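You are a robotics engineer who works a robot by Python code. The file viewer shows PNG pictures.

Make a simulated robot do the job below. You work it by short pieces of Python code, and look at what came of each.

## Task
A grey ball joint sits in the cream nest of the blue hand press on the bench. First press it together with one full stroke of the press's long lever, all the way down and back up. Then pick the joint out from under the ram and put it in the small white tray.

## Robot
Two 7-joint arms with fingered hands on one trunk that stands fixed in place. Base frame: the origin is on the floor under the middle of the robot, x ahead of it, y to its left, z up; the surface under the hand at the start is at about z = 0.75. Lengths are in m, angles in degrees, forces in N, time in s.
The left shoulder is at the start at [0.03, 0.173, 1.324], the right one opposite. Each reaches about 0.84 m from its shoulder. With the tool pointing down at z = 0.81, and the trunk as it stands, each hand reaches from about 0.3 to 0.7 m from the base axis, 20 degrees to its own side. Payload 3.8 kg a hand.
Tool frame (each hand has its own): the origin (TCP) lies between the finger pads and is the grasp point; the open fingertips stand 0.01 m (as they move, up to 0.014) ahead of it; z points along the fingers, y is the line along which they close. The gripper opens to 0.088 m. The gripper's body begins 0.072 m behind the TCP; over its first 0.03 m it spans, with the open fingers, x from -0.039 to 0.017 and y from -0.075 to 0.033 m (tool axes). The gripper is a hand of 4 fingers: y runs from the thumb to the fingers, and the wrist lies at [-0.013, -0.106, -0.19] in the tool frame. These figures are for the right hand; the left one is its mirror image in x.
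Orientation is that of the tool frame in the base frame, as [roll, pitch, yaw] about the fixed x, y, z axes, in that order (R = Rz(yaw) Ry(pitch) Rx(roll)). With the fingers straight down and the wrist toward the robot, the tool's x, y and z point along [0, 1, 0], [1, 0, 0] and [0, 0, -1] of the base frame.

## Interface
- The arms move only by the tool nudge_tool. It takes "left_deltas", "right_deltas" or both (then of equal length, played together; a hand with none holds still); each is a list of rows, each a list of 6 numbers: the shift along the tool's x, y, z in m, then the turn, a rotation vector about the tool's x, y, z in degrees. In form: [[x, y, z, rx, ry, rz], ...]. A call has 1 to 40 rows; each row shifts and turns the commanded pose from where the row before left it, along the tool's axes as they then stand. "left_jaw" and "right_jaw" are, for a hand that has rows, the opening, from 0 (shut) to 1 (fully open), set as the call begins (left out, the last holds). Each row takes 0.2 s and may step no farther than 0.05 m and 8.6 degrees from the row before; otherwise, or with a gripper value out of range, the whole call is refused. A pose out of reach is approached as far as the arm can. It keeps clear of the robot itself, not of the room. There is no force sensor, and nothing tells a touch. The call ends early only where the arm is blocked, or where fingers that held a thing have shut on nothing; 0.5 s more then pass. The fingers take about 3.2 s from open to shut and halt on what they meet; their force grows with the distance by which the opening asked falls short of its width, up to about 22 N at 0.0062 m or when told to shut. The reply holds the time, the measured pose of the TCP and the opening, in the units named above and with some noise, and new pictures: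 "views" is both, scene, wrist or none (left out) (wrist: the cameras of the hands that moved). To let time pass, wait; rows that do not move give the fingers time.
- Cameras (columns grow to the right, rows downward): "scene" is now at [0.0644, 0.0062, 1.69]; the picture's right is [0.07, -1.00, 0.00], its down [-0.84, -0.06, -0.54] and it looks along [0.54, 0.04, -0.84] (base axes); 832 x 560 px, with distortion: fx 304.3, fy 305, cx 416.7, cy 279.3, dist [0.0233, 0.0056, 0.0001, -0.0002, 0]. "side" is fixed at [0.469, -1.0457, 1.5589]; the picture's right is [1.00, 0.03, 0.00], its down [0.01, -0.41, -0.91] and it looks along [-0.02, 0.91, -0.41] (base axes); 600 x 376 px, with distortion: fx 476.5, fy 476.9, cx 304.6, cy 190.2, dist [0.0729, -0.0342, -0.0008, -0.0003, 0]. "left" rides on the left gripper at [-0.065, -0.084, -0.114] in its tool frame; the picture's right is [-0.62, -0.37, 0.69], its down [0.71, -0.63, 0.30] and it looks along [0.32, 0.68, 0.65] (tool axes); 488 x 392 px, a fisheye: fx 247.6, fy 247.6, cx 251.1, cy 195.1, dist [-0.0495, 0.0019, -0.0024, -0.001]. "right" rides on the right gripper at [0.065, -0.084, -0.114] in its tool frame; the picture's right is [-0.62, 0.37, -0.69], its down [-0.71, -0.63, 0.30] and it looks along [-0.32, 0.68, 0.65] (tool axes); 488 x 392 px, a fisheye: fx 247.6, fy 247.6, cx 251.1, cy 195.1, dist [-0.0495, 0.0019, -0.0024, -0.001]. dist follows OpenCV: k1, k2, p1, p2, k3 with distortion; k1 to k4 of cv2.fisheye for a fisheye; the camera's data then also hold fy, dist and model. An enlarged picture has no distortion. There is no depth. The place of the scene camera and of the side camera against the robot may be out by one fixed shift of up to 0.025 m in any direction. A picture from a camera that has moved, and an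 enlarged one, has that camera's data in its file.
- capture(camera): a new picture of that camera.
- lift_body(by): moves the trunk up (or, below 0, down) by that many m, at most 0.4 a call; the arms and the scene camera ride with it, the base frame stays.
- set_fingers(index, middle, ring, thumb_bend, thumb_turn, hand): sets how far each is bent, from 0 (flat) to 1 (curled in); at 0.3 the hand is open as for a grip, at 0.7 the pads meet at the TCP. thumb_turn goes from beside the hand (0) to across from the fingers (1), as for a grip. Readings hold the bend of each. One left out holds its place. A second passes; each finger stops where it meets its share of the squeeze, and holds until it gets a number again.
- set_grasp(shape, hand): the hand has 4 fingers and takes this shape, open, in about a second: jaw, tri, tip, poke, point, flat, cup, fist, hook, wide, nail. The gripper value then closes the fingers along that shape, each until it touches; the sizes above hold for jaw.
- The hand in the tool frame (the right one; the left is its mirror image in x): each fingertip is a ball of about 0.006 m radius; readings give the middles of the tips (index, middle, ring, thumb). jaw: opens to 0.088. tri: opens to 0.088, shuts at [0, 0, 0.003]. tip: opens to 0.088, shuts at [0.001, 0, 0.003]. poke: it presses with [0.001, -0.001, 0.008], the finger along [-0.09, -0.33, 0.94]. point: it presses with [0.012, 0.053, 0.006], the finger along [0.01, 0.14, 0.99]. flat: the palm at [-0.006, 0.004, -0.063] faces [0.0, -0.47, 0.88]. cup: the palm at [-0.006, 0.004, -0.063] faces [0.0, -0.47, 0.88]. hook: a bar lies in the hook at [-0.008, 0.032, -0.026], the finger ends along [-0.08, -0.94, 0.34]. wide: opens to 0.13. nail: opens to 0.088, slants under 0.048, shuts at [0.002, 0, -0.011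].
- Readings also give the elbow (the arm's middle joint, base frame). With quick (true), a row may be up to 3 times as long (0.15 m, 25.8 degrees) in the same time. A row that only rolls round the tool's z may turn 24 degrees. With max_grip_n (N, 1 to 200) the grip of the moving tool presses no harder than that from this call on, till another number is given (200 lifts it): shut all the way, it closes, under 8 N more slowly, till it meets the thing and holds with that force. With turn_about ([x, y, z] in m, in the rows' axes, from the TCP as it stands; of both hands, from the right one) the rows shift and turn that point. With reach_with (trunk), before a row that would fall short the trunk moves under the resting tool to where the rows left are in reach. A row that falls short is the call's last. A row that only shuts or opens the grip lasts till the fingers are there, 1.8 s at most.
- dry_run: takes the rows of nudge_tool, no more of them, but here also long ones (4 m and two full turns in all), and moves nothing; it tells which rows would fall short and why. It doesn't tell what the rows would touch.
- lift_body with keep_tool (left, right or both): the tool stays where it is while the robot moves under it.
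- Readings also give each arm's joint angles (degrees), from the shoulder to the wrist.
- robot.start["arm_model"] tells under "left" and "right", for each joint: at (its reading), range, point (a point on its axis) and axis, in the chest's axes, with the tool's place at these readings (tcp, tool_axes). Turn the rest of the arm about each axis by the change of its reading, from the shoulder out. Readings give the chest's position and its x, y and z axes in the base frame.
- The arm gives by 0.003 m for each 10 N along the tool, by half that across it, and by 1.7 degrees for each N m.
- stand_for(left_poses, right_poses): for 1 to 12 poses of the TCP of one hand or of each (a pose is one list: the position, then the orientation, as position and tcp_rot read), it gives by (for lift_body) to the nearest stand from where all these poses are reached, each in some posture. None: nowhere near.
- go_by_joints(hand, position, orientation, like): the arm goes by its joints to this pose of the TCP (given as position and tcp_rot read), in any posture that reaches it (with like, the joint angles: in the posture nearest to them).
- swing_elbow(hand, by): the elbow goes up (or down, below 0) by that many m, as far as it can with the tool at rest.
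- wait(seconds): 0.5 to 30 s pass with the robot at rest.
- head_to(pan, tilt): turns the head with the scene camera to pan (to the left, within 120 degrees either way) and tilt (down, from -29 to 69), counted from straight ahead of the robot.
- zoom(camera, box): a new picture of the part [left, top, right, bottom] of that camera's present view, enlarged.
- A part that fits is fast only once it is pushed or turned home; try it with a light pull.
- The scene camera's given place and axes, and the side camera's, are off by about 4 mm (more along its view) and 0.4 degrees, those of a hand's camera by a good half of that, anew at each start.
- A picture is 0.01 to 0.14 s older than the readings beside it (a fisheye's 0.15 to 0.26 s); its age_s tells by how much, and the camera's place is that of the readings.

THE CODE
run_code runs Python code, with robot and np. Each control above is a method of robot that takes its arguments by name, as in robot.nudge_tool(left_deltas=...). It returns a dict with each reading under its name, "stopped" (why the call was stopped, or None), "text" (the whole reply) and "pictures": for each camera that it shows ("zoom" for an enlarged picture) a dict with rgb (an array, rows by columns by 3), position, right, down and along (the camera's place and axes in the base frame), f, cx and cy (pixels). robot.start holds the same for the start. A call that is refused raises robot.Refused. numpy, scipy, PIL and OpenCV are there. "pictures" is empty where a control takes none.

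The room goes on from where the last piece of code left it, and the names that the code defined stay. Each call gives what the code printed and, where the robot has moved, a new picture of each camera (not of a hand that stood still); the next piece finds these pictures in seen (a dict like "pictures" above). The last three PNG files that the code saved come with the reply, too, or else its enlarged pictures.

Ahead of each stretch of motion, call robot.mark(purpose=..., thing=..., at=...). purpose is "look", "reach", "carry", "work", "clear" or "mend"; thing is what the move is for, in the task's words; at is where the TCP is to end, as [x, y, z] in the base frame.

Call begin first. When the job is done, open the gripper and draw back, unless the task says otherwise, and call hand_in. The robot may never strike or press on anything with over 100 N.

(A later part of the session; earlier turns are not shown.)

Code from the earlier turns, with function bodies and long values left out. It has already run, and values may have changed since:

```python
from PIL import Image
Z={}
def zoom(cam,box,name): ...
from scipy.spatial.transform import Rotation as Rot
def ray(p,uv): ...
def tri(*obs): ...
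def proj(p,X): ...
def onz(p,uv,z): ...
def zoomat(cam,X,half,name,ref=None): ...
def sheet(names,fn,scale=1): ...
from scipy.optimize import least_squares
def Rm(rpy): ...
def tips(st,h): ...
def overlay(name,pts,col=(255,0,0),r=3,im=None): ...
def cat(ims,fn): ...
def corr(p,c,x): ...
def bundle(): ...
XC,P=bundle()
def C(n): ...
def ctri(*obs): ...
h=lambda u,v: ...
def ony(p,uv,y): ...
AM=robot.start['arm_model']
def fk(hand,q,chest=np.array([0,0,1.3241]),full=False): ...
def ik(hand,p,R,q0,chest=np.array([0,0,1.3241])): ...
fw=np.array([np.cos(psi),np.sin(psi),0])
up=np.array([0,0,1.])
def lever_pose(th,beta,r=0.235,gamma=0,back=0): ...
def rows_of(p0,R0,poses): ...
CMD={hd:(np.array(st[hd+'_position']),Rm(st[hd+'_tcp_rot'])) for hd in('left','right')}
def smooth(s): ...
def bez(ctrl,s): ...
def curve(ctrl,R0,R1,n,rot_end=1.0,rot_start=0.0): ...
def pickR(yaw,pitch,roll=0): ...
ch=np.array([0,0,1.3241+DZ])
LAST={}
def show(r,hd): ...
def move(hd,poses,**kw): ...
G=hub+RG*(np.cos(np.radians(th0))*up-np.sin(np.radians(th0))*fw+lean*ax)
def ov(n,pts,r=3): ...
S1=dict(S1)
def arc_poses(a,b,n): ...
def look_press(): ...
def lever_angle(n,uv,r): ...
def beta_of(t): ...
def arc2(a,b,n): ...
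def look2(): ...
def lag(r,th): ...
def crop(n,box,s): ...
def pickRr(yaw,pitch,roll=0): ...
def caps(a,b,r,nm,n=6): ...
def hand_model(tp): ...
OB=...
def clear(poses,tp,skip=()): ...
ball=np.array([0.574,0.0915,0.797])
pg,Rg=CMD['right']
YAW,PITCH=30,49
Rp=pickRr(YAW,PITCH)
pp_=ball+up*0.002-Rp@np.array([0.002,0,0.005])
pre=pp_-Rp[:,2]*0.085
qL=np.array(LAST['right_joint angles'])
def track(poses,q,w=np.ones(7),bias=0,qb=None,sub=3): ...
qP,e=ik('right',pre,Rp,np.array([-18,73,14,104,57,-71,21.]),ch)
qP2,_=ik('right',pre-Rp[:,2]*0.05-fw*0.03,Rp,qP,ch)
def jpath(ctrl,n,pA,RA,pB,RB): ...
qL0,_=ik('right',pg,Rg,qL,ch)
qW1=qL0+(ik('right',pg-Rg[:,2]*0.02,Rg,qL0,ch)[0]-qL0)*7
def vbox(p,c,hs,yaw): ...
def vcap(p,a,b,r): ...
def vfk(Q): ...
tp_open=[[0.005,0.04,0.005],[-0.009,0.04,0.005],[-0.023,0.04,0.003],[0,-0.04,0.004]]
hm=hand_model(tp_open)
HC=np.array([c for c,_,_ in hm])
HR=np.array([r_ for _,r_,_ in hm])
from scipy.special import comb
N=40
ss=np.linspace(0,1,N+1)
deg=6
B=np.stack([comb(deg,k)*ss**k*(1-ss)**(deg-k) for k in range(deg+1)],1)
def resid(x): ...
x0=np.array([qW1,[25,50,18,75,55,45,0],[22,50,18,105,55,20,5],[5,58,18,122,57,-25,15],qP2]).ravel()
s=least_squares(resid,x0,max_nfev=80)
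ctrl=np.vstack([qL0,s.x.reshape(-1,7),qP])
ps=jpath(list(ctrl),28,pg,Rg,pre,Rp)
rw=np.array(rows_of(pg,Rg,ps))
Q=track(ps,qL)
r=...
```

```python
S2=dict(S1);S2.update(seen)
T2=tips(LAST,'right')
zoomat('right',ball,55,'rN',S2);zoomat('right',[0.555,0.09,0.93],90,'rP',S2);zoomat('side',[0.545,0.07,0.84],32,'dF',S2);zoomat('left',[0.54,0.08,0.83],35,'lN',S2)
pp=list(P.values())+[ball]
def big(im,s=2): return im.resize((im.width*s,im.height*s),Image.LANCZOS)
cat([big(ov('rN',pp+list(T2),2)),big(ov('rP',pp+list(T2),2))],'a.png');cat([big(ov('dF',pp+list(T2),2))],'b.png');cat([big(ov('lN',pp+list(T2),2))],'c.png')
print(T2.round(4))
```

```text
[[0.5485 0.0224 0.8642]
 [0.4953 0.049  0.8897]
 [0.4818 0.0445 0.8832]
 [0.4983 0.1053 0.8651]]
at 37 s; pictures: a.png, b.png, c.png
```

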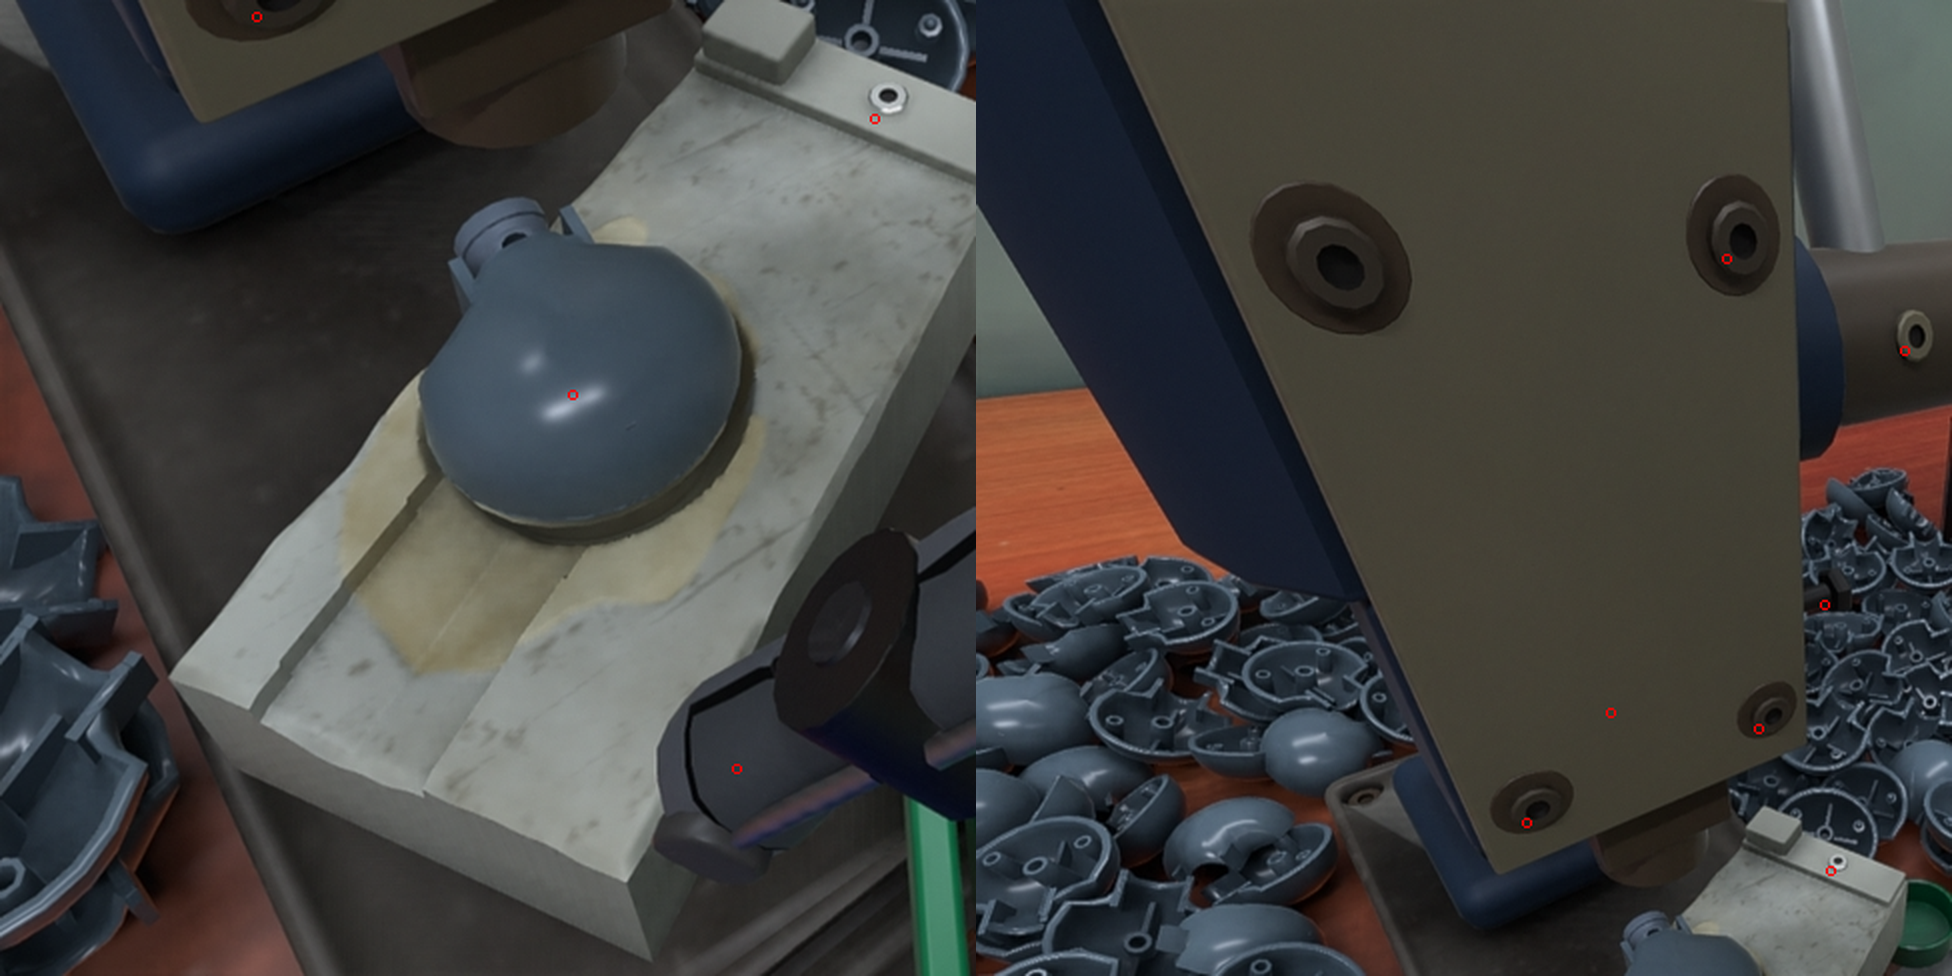

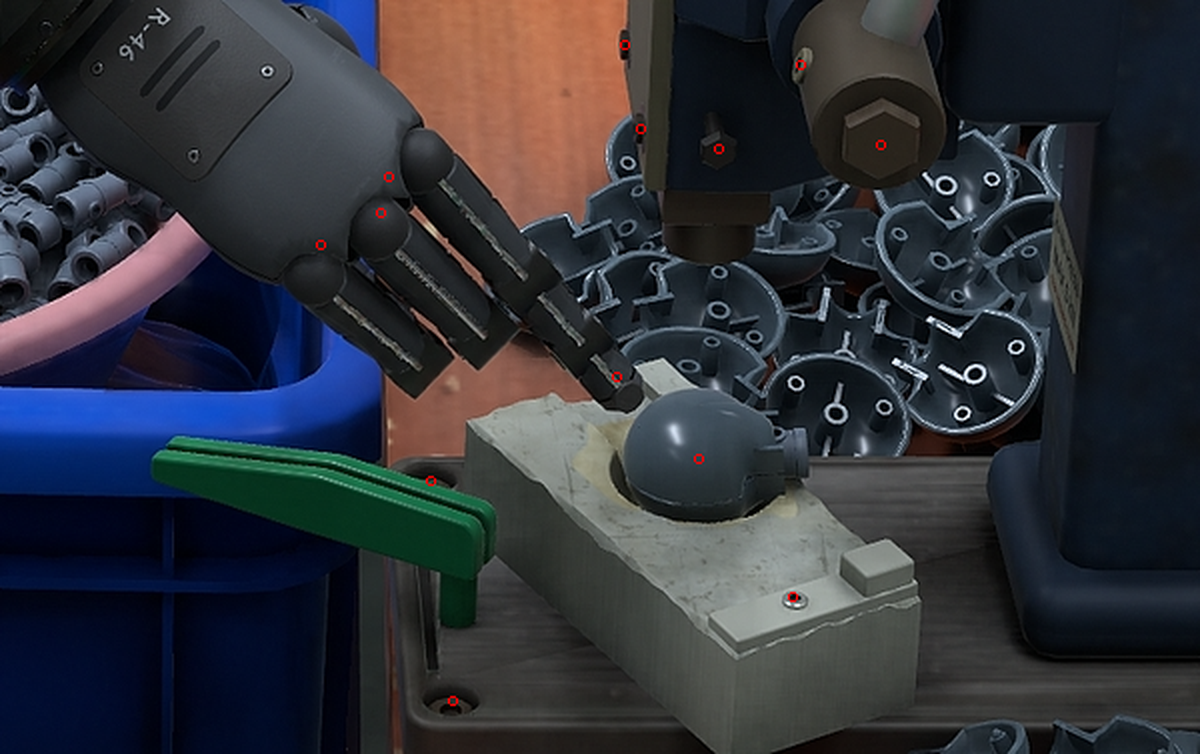

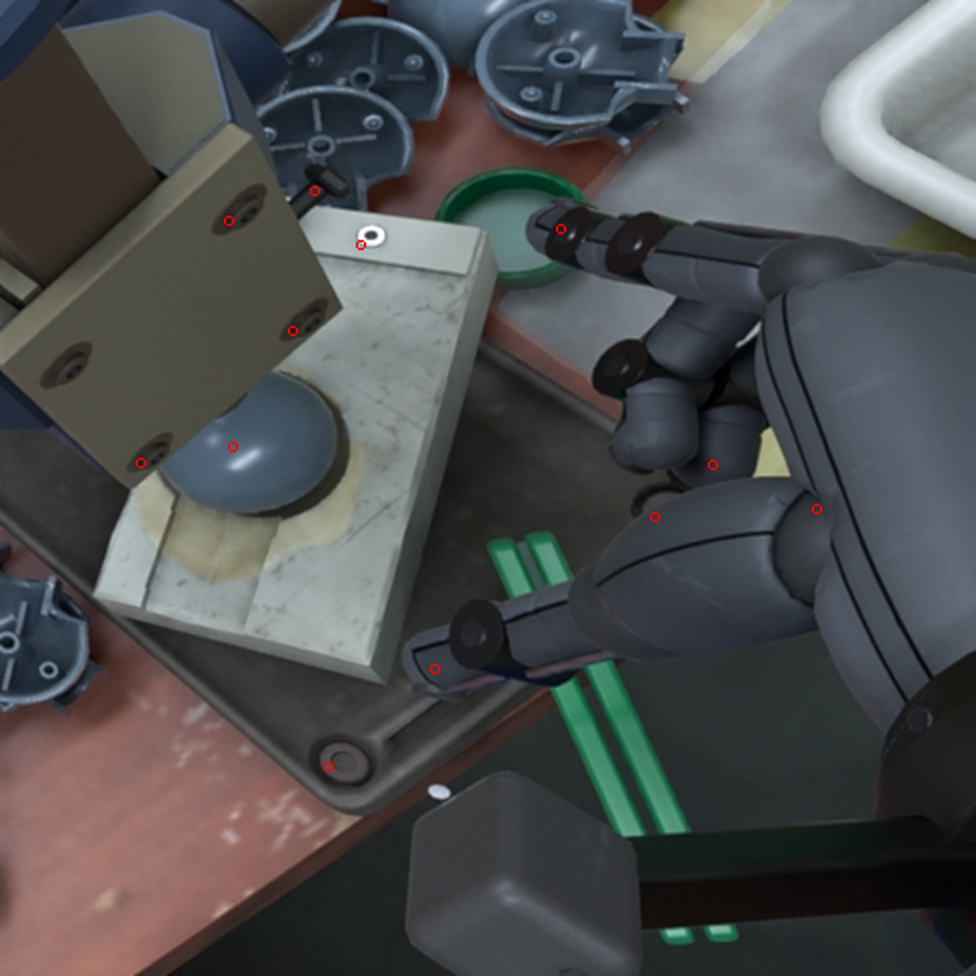

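```python
pm=np.array(LAST['right_position']);Rr=Rm(LAST['right_tcp_rot'])
zoomat('right',T2[0],22,'rI',S2);zoomat('right',T2[3],28,'rT',S2);zoomat('side',T2[0]+[-0.02,0,0.005],14,'dI',S2)
cat([ov('rI',T2),ov('rT',T2),ov('dI',T2)],'a.png')
P['nFL']=np.array([0.5194,0.1137,0.7923]);P['nBL']=np.array([0.569,0.1453,0.7903])
OR=[('rN',h(888,96),P['nestscrew']),('rN',h(628,880),P['nFL']),('rN',h(172,677),P['nBL']),
    ('rP',h(1742-976,240),P['p1']),('rP',h(1772-976,714),P['p2']),('rP',h(1538-976,811),P['p3']),('rP',h(1916-976,336),P['set'])]
OL=[('lN',h(371,236),P['nestscrew']),('lN',h(343,762),P['FL']),('lN',h(243,209),P['p1']),('lN',h(310,320),P['p2']),('lN',h(154,455),P['p3']),('lN',h(374,668),P['nFL']),('lN',h(96,594),P['nBL'])]
def adj(c,x):
    q=dict(c);R=Rot.from_rotvec(x[3:6]).as_matrix()
    q['position']=np.array(c['position'])+x[:3]
    for k in('right','down','along'):q[k]=R@np.array(c[k])
    return q
def fitcam(obs,sp=0.004,sr=0.4):
    def f(x):
        r=list(x[:3]/sp)+list(x[3:]/np.radians(sr))
        for n,uv,X in obs:
            o,d=ray(adj(C(n),x),uv);r+=list(np.cross(X-o,d)/0.0005)
        return np.array(r)
    s=least_squares(f,np.zeros(6),x_scale=0.001);print((s.x[:3]*1000).round(1),np.degrees(s.x[3:]).round(2),round(s.cost,1));return s.x
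xr=fitcam(OR);xl=fitcam(OL)
I=tri((adj(C('lN'),xl),h(560,232)),(C('dF'),h(617,388)));print('index',I,(I[0]-T2[0]).round(4))
for nm,uv in(('ring pip',h(418,398)),('mid pip',h(478,370))):
    o,d=ray(C('dF'),uv);ot,dt=Rr.T@(o-pm),Rr.T@d;print(nm,(ot+dt*(0.02-ot[1])/dt[1]).round(4))
```

```text
[ 1.   2.  -1.5] [ 0.29  0.23 -0.21] 2.5
[ 0.2  2.3 -2. ] [ 0.12 -0.1  -0.14] 5.2
index (array([0.5493, 0.0255, 0.8593]), [0.0005, 0.0005]) [ 0.0008  0.0031 -0.0049]
ring pip [-0.0328  0.02   -0.0137]
mid pip [-0.0192  0.02   -0.0052]
at 37 s; pictures: a.png
```

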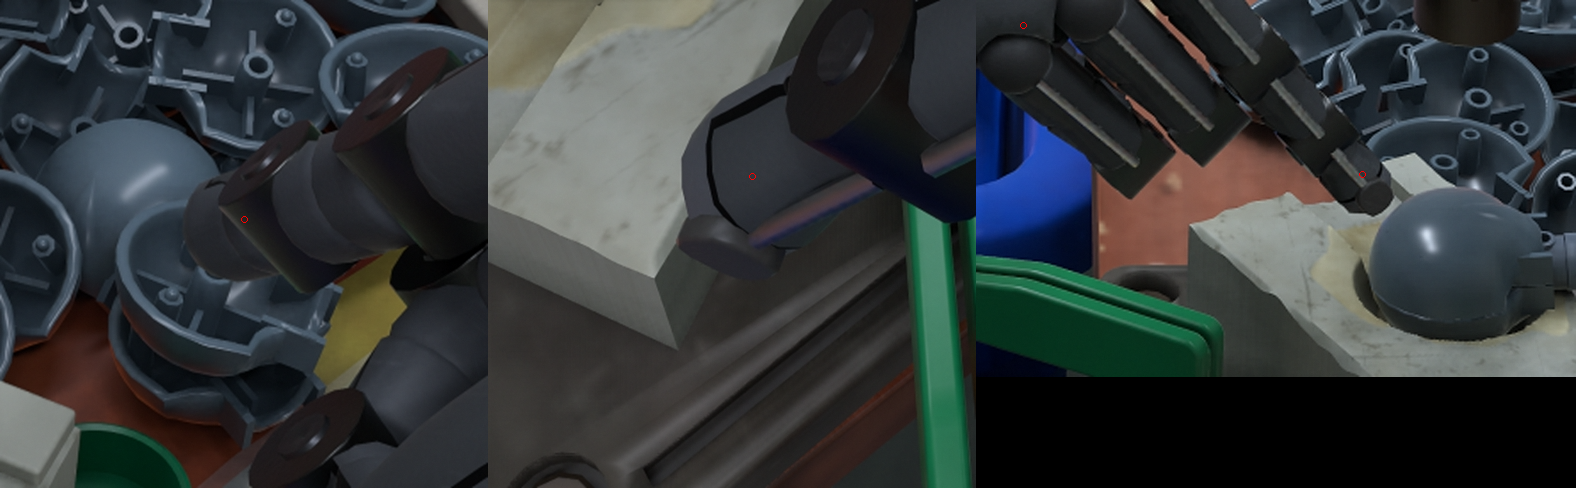

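```python
DEL=np.array([0.0005,0.0024,-0.003])+np.array([0.0012,0.0005,0.0])  # model = commanded + DEL
PITCH=52
Rp=pickRr(YAW,PITCH);TIP=np.array([0.0005,-0.0005,0.0045])
pp_=ball+up*0.0025-Rp@TIP-DEL
near=pp_-Rp[:,2]*0.008
p0,R0=CMD['right']
ps=curve([p0,near],R0,Rp,11)
tp_pinch=[[0.0005,0.035,0.004],[-0.010,0.018,-0.015],[-0.026,0.018,-0.02],[0,-0.035,0.004]]
print(clear([(p+DEL,R) for p,R in ps+[(pp_,Rp)]],tp_pinch))
robot.mark(purpose='reach',thing='the grey ball joint',at=[float(v) for v in pp_])
r=move('right',ps,right_jaw=0.62)
def look3():
    global T2
    S2['right']=robot.capture(camera='right')['pictures']['right']
    T2=tips(LAST,'right')
    zoomat('right',ball,75,'rN',S2);zoomat('side',[0.565,0.08,0.825],24,'dF',S2);zoomat('left',[0.565,0.085,0.81],22,'lN',S2);zoomat('scene',[0.572,0.083,0.82],22,'sN4',S2)
    cat([big(ov('rN',list(T2[[0,3]]),2)),big(ov('lN',list(T2[[0,3]]),2))],'a.png');cat([big(ov('dF',list(T2[[0,3]]),2)).point(lambda v:min(255,int(v*1.4)))],'b.png');sheet(['sN4'],'c.png')
look3()
```

```text
{'nest': (0.0009, 'thumb', 11), 'nestblock': (0.01, 'index', 11), 'head': (0.0127, 'palm', 10), 'bench': (0.0171, 'thumb', 11), 'green': (0.0189, 'ring', 11), 'ram': (0.0191, 'thumbbase', 11), 'bolt': (0.0286, 'palm', 9), 'headtop': (0.029, 'cam', 11)}
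t 40.0 stopped None | pos [0.5669 0.0843 0.8104] err mm [ 1.4  0.2 -1.6] rot err [ 0.1  0.3 -0.1]
  grip 0.054 bend [0.45, 0.93, 0.95, 0.45, 0.99] tips [[0.0003, 0.0323, 0.0036], [-0.0077, -0.0028, -0.0398], [-0.0214, -0.0057, -0.0471], [0.0, -0.0335, 0.0034]]
  q [-1.3, 91.7, 36.5, 84.8, 42.9, -80.9, -1.4] chest [-0.0006, 0.0007, 1.1419]
at 40 s; pictures: scene, right, side, a.png, b.png, c.png
```

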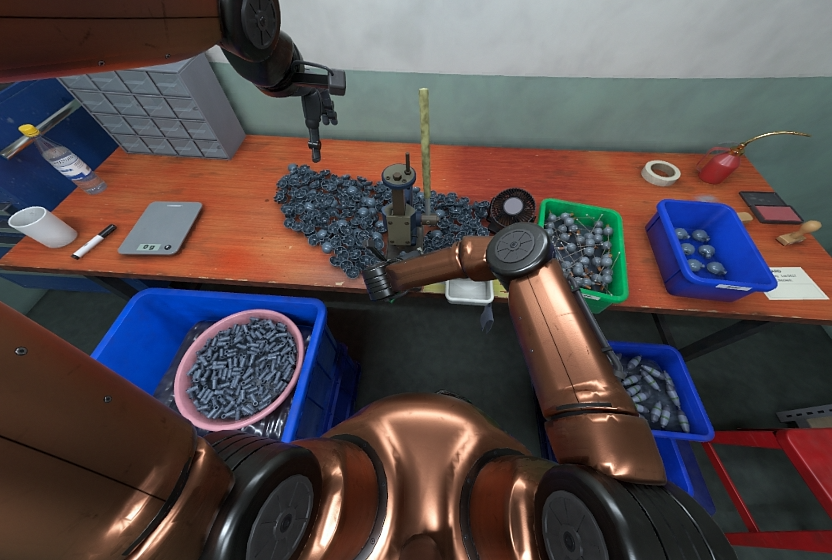

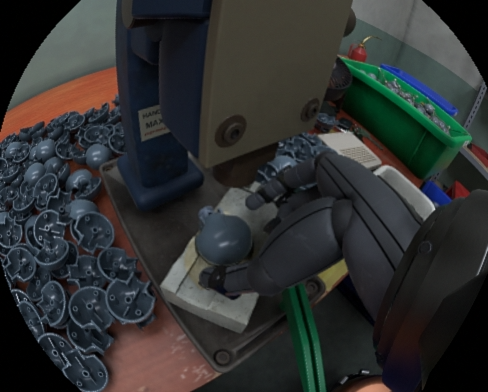

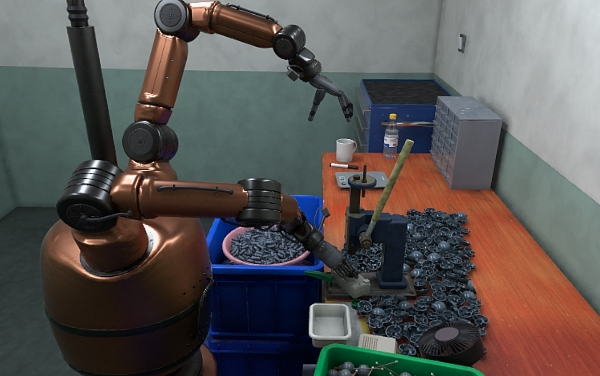

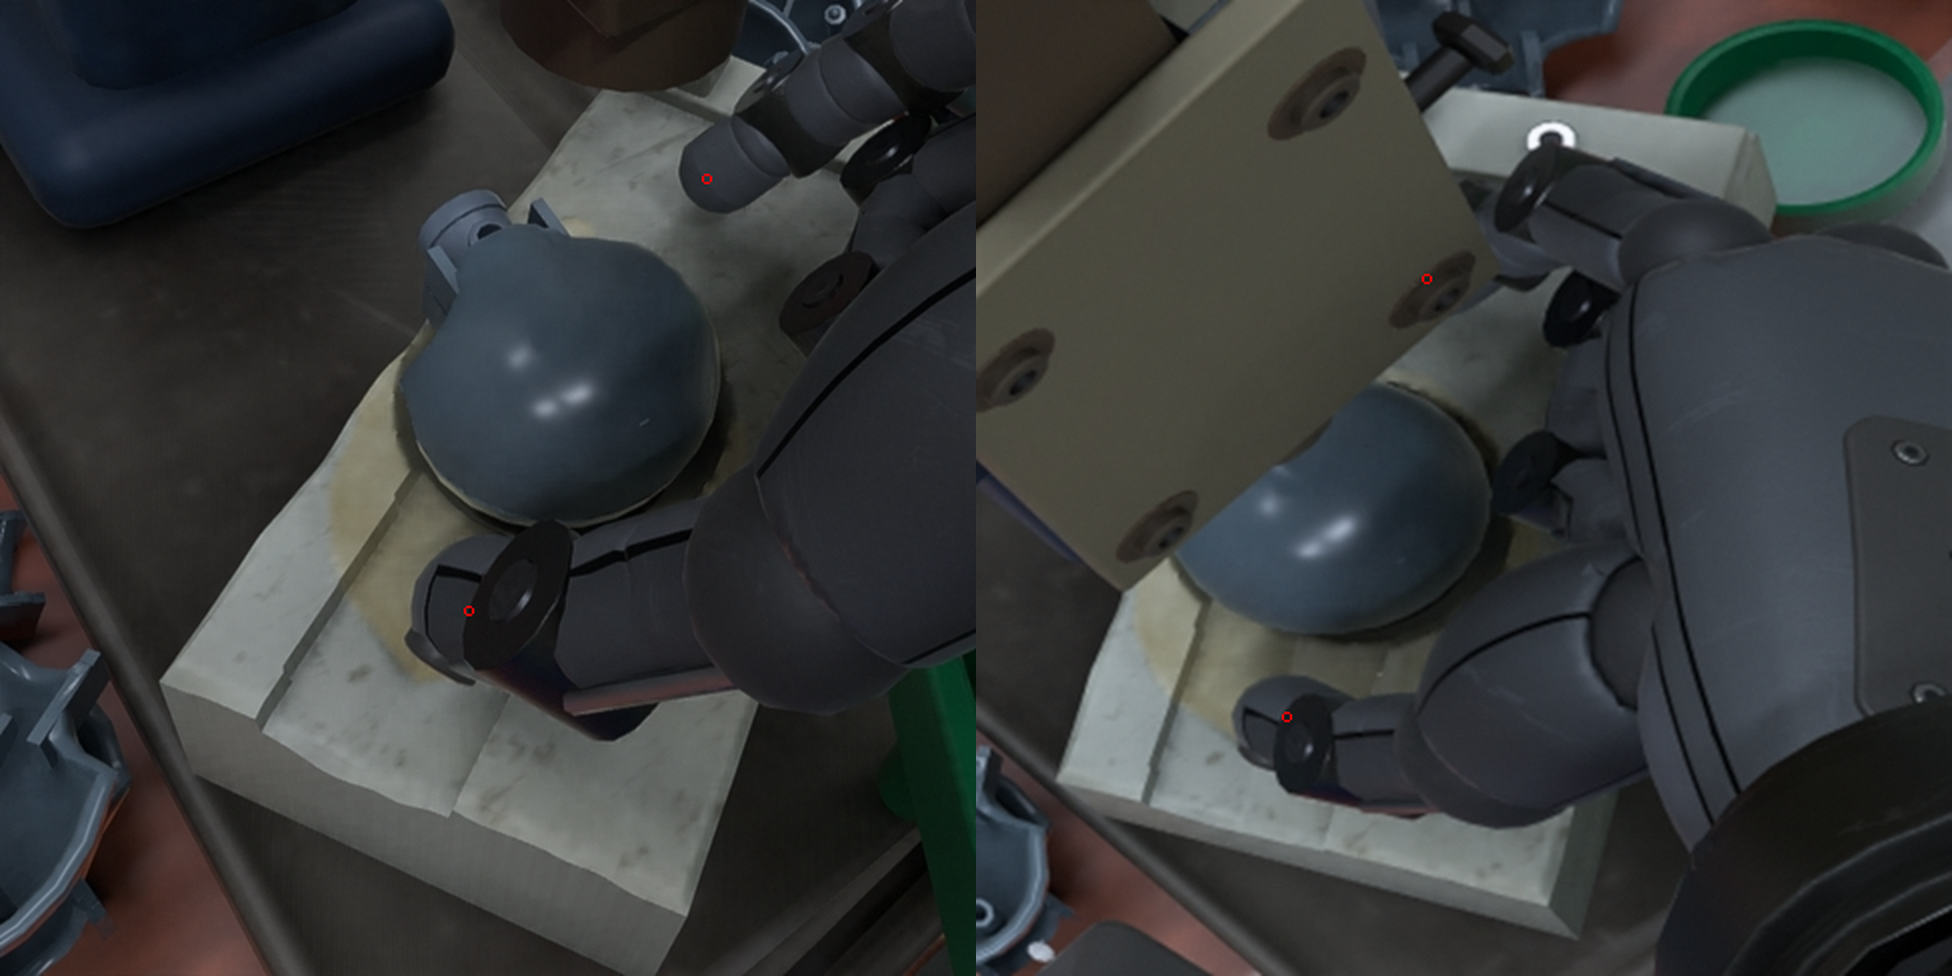

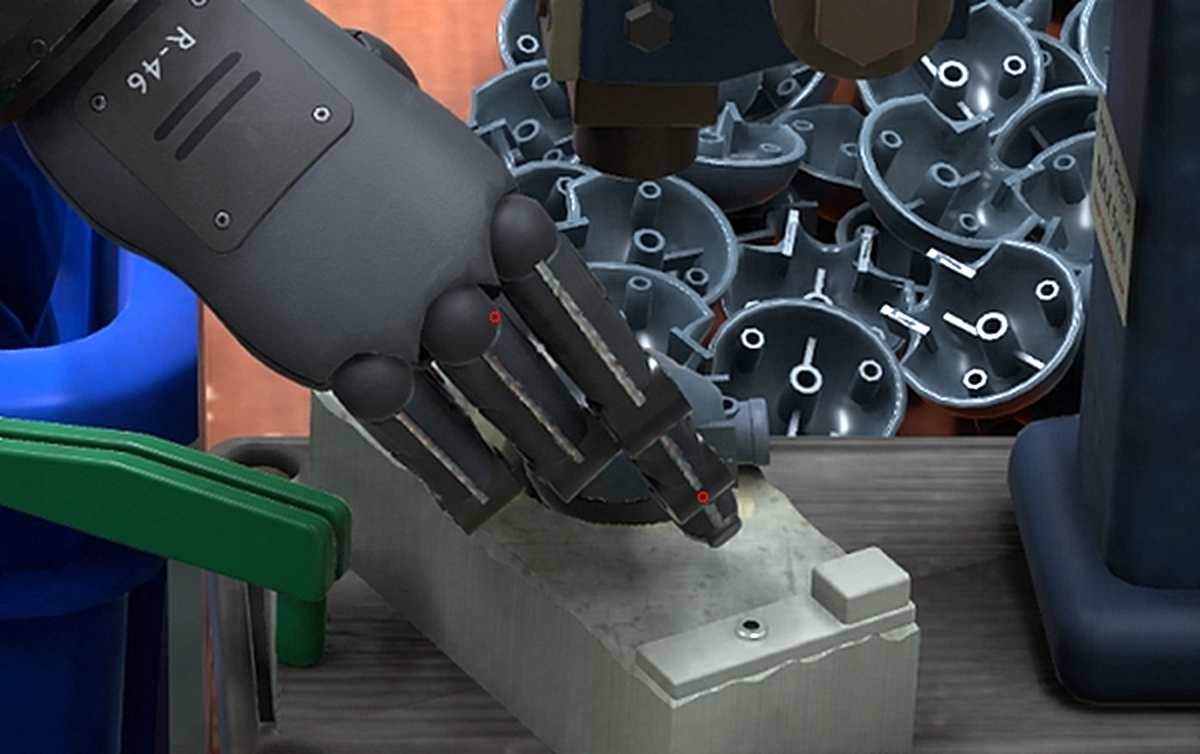

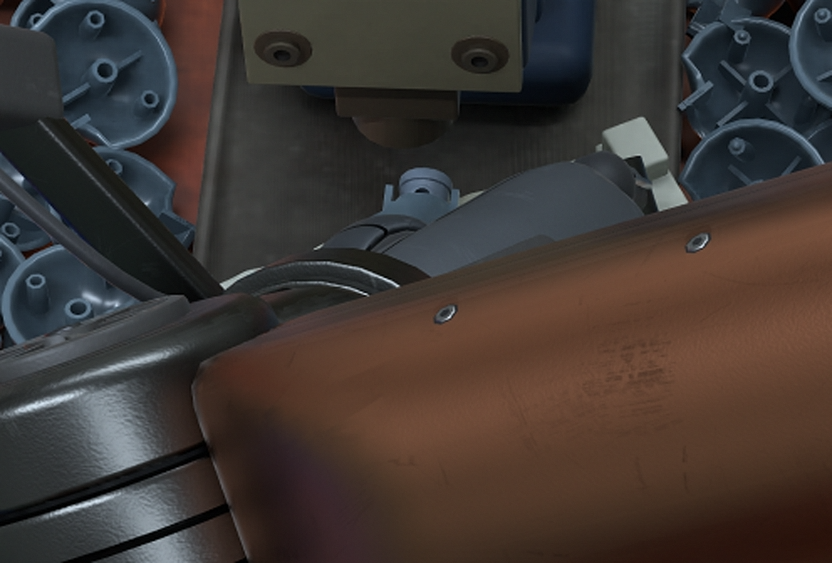

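```python
zoomat('right',P['FL'],20,'rFL',S2);zoomat('right',P['FR'],20,'rFR',S2);zoomat('right',P['p2'],20,'rp2',S2);zoomat('right',P['p3'],20,'rp3',S2)
sheet(['rFL','rFR','rp2','rp3'],'a.png')
OL=[('lN',h(1328-976,100),P['p1']),('lN',h(1444-976,297),P['p2']),('lN',h(1168-976,535),P['p3']),('lN',h(1552-976,138),P['nestscrew']),('lN',h(1551-976,903),P['nFL']),('lN',h(1057-976,778),P['nBL'])]
xl=fitcam(OL)
Z['rR']=S2['right']
OR=[('rN',h(161,682),P['nBL']),('rN',h(688,915),P['nFL']),('rR',(222,357),P['FL']),('rR',(312,287),P['FR']),('rR',(233,133),P['p3']),('rR',(311,110),P['p2'])]
xr=fitcam(OR)
I=tri((adj(C('rN'),xr),h(720,170)),(C('dF'),h(708,510)));print('index',I,(I[0]-T2[0]).round(4))
Tm=tri((adj(C('rN'),xr),h(475,597)),(adj(C('lN'),xl),h(1280-976,722)));print('thumb',Tm,(Tm[0]-T2[3]).round(4))
print('thumb at index height',onz(adj(C('rN'),xr),h(475,597),I[0][2]),onz(adj(C('lN'),xl),h(1280-976,722),I[0][2]))
print(T2.round(4),proj(adj(C('rN'),xr),ball)*2)
```

```text
[ 2.9  1.2 -0.7] [ 0.25  0.21 -0.12] 1.6
[ 0.4  4.3 -3. ] [-0.04  0.02 -0.07] 3.2
index (array([0.5865, 0.0588, 0.8043]), [0.0001, 0.0001]) [ 0.0013  0.0012 -0.0035]
thumb (array([0.5517, 0.1186, 0.8099]), [0.0004, 0.0004]) [-0.0002  0.0043  0.0022]
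thumb at index height [0.5533 0.1171 0.8043] [0.5534 0.1187 0.8043]
[[0.5852 0.0576 0.8078]
 [0.5389 0.0713 0.8369]
 [0.5243 0.0662 0.8341]
 [0.5519 0.1143 0.8077]] [[565.91419251 374.64527223]]
at 40 s; pictures: a.png
```

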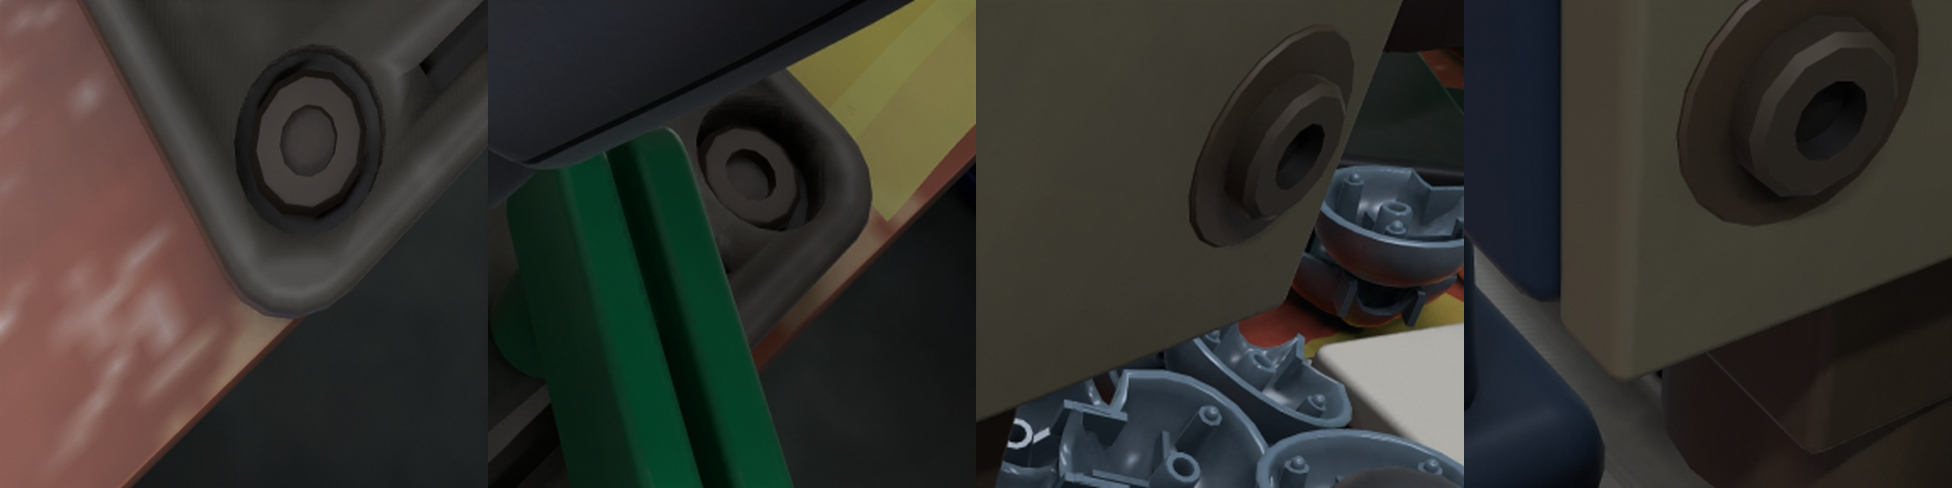

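```python
p0,R0=CMD['right'];TIP=np.array([0.0002,-0.0006,0.0036])
mid=p0+R0@TIP+np.array([0.0040,0.0031,-0.0052])
YAW=26;Rp=pickRr(YAW,PITCH);pp_=mid-Rp@TIP
robot.mark(purpose='reach',thing='the grey ball joint',at=[float(v) for v in pp_])
r=move('right',curve([p0,pp_],R0,Rp,3))
print(tips(LAST,'right').round(4))
if not r['stopped']:
    r=move('right',[CMD['right']],right_jaw=0,max_grip_n=8)
    look3();print(T2.round(4))
```

```text
t 40.9 stopped None | pos [0.5705 0.0891 0.8064] err mm [ 1.1  1.8 -0.4] rot err [ 0.2  0.3 -0.1]
  grip 0.054 bend [0.45, 0.93, 0.95, 0.45, 0.99] tips [[0.0003, 0.0323, 0.0036], [-0.0077, -0.0028, -0.0398], [-0.0214, -0.0057, -0.0471], [0.0, -0.0335, 0.0034]]
  q [-3.0, 94.0, 37.3, 79.9, 45.0, -82.5, -1.1] chest [-0.0006, 0.0007, 1.1419]
[[0.587  0.0612 0.8037]
 [0.5417 0.078  0.8329]
 [0.5267 0.0739 0.8301]
 [0.5576 0.1201 0.8038]]
t 42.6 stopped None | pos [0.5704 0.089  0.8066] err mm [ 1.   1.7 -0.2] rot err [ 0.2  0.3 -0.2]
  grip 0.0302 bend [0.57, 0.97, 0.98, 0.55, 1.0] tips [[0.0006, 0.0204, 0.0024], [-0.007, -0.0027, -0.0434], [-0.0208, -0.0057, -0.0498], [0.0005, -0.0233, 0.002]]
  q [-3.0, 94.0, 37.3, 80.0, 45.0, -82.5, -1.1] chest [-0.0006, 0.0007, 1.1419]
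[[0.5812 0.0716 0.8051]
 [0.5402 0.0771 0.8363]
 [0.5256 0.0732 0.8328]
 [0.5616 0.1106 0.8054]]
at 43 s; pictures: scene, right, side, a.png, b.png, c.png
```

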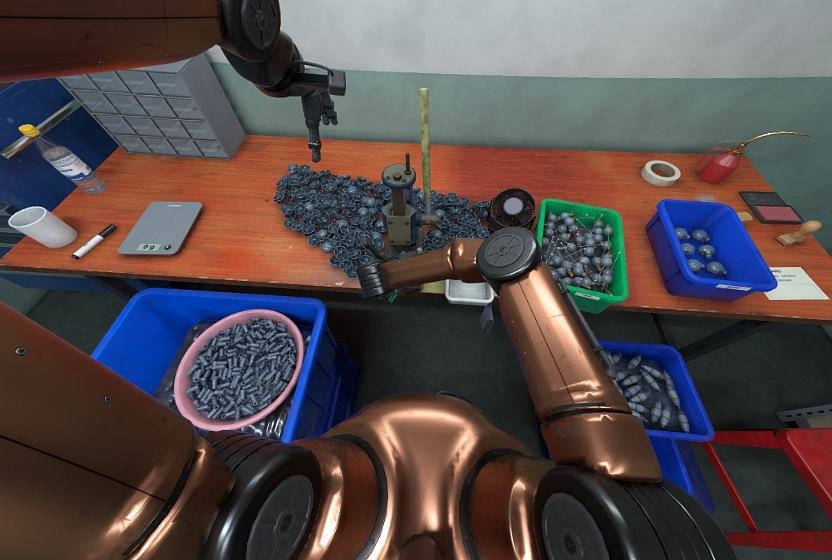

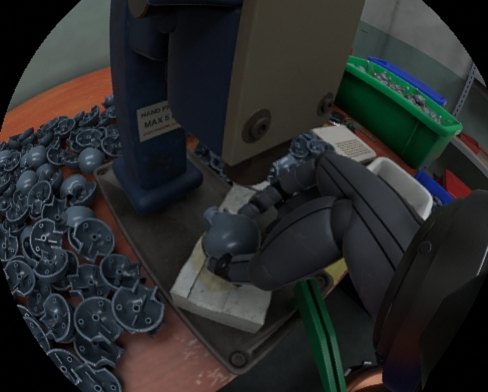

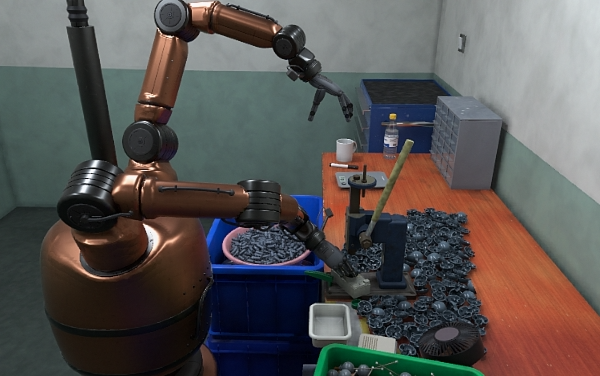

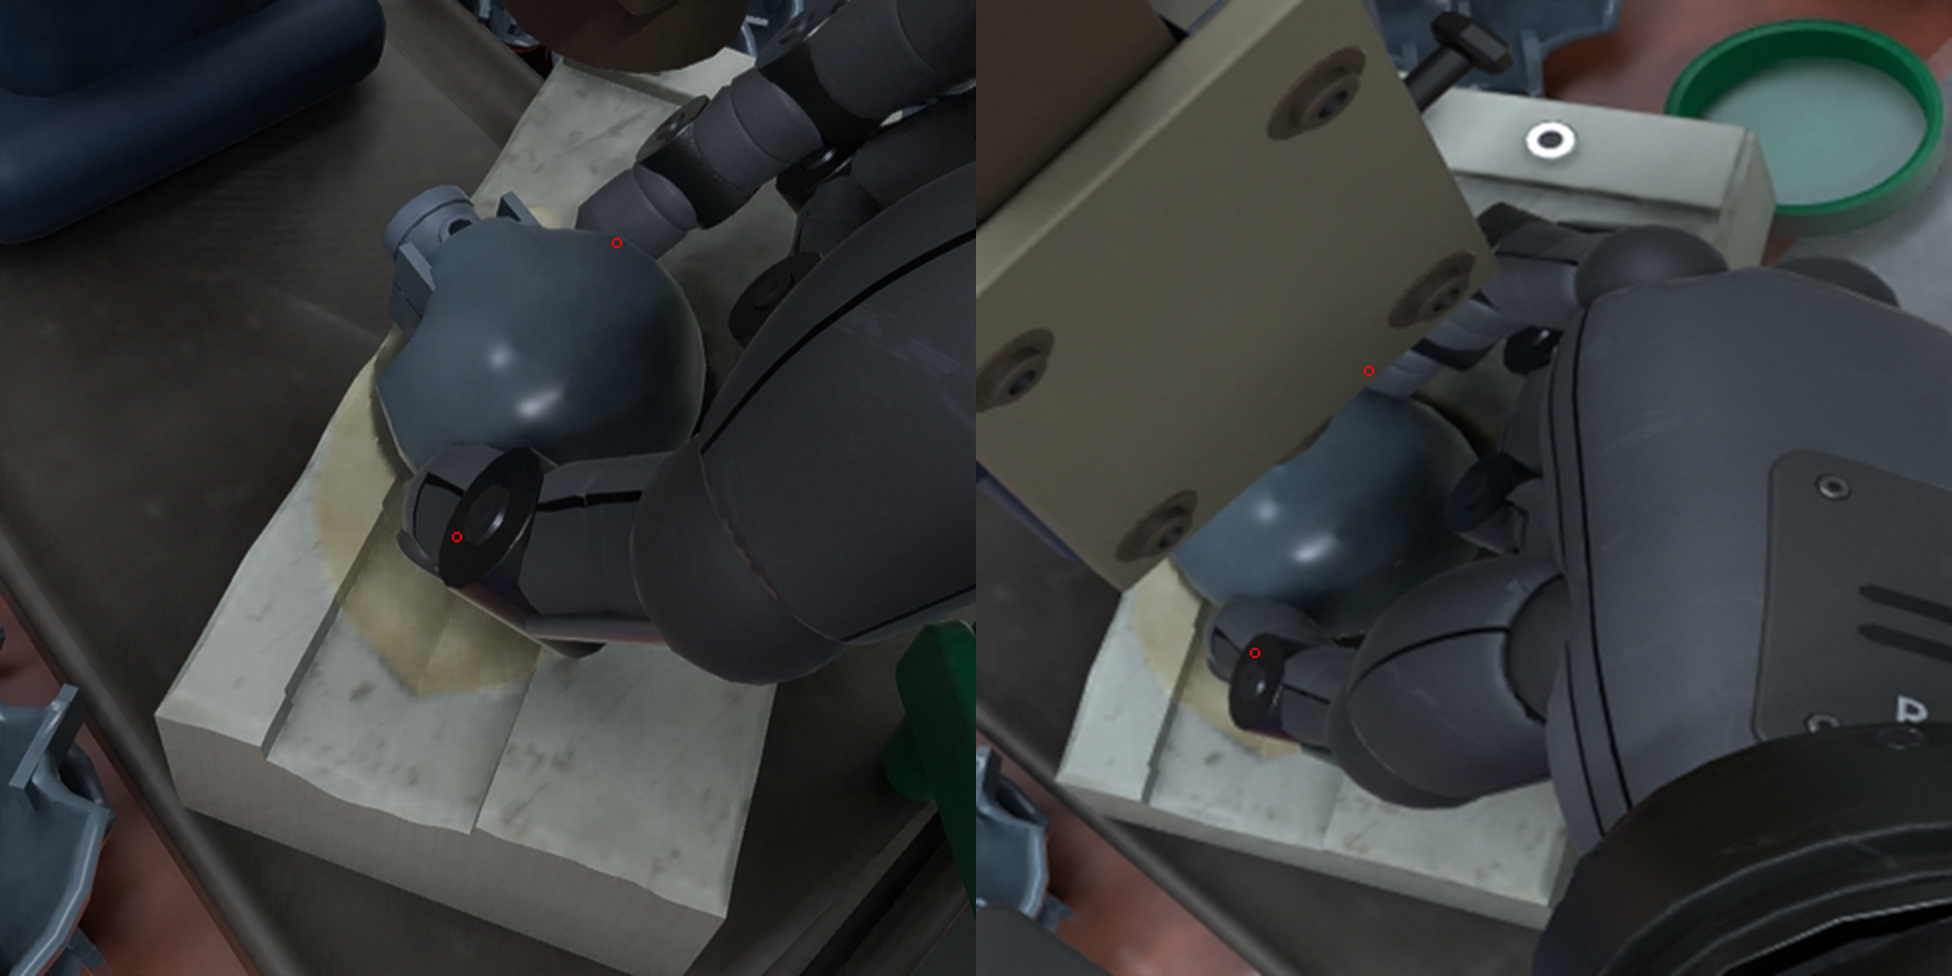

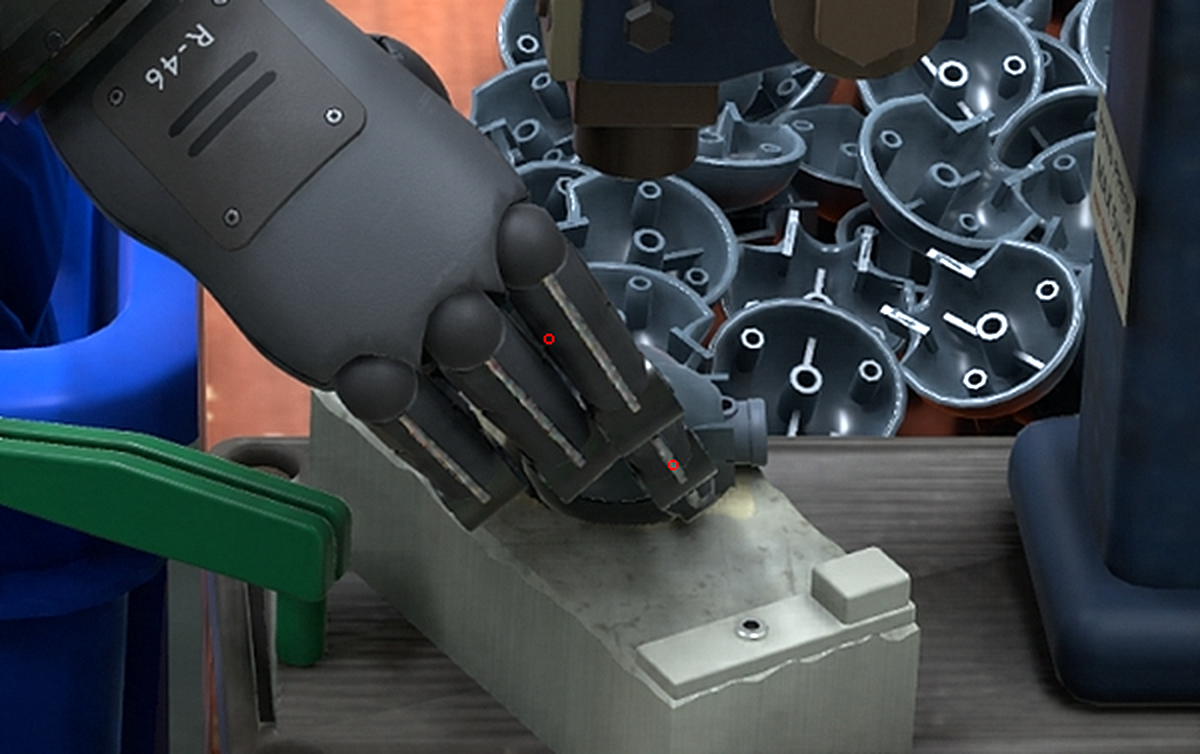

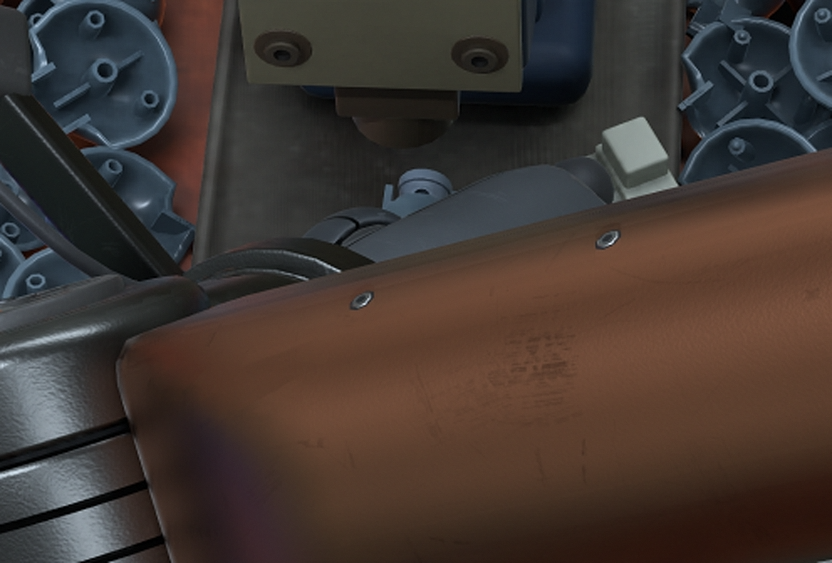

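```python
Z['rN_g']=Z['rN'];RAW_g=S2['right']['rgb']
hd_=np.array([np.cos(np.radians(YAW)),np.sin(np.radians(YAW)),0])
p0,R0=CMD['right'];p1=p0+up*0.017-hd_*0.006
robot.mark(purpose='carry',thing='the grey ball joint',at=[0.518,-0.098,0.776])
r=move('right',curve([p0,p0+up*0.011,p1],R0,R0,5))
look3()
cat([Image.fromarray(x).crop((170,160,320,310)).resize((750,750),Image.BICUBIC) for x in(RAW_g,S2['right']['rgb'])],'c.png')
```

```text
t 43.8 stopped stopped in row 5 (right hand): the held thing left the tool; the commanded pose is now the measured one | pos [0.5648 0.0846 0.8223] err mm [ 0.8 -0.1 -1.5] rot err [ 0.2  0.2 -0.2]
  grip 0.0174 bend [0.63, 0.95, 0.97, 0.61, 1.0] tips [[0.0007, 0.0137, 0.0027], [-0.0071, -0.004, -0.0425], [-0.0215, -0.0058, -0.049], [-0.0006, -0.0155, 0.0016]]
  q [-2.6, 91.5, 38.0, 83.6, 46.0, -84.0, -0.7] chest [-0.0006, 0.0006, 1.1419]
time_s: 43.8
left_position: [0.5051, 0.1926, 1.2084]
left_tcp_rot: [-180.0, -0.1, 90.0]
left_grip_width: 0.0878
left_shape: jaw
left_bend: [0.3, 0.3, 0.3, 0.3, 0.97]
left_fingertips: [[-0.0051, 0.0496, 0.0017], [0.0084, 0.0498, 0.0036], [0.0229, 0.0502, 0.0001], [0.0001, -0.0503, 0.0009]]
left_joint angles: [-7.9, 7.9, 1.3, 100.7, -34.5, 40.5, 22.7]
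left_elbow: [0.1112, 0.2691, 1.4428]
right_position: [0.5648, 0.0846, 0.8223]
right_tcp_rot: [-179.9, -38.2, 26.2]
right_grip_width: 0.0174
right_shape: tip
right_bend: [0.63, 0.95, 0.97, 0.61, 1.0]
right_fingertips: [[0.0007, 0.0137, 0.0027], [-0.0071, -0.004, -0.0425], [-0.0215, -0.0058, -0.049], [-0.0006, -0.0155, 0.0016]]
right_joint angles: [-2.6, 91.5, 38.0, 83.6, 46.0, -84.0, -0.7]
right_elbow: [0.3526, -0.1261, 1.1208]
right joints allow a turn about the tool's z of: [220.0, -360.0]
trunk travel left (down, up): [-0.148, 0.442]
chest position: [-0.0006, 0.0006, 1.1419]
chest axes: [[1.0, 0.0, -0.0002], [0.0, 1.0, 0.0], [0.0002, 0.0, 1.0]]
head pan, tilt: [4.2, 57.0]
stopped in row 5 (right hand): the held thing left the tool; the commanded pose is now the measured one
at 44 s; pictures: scene, right, side, a.png, b.png, c.png
```

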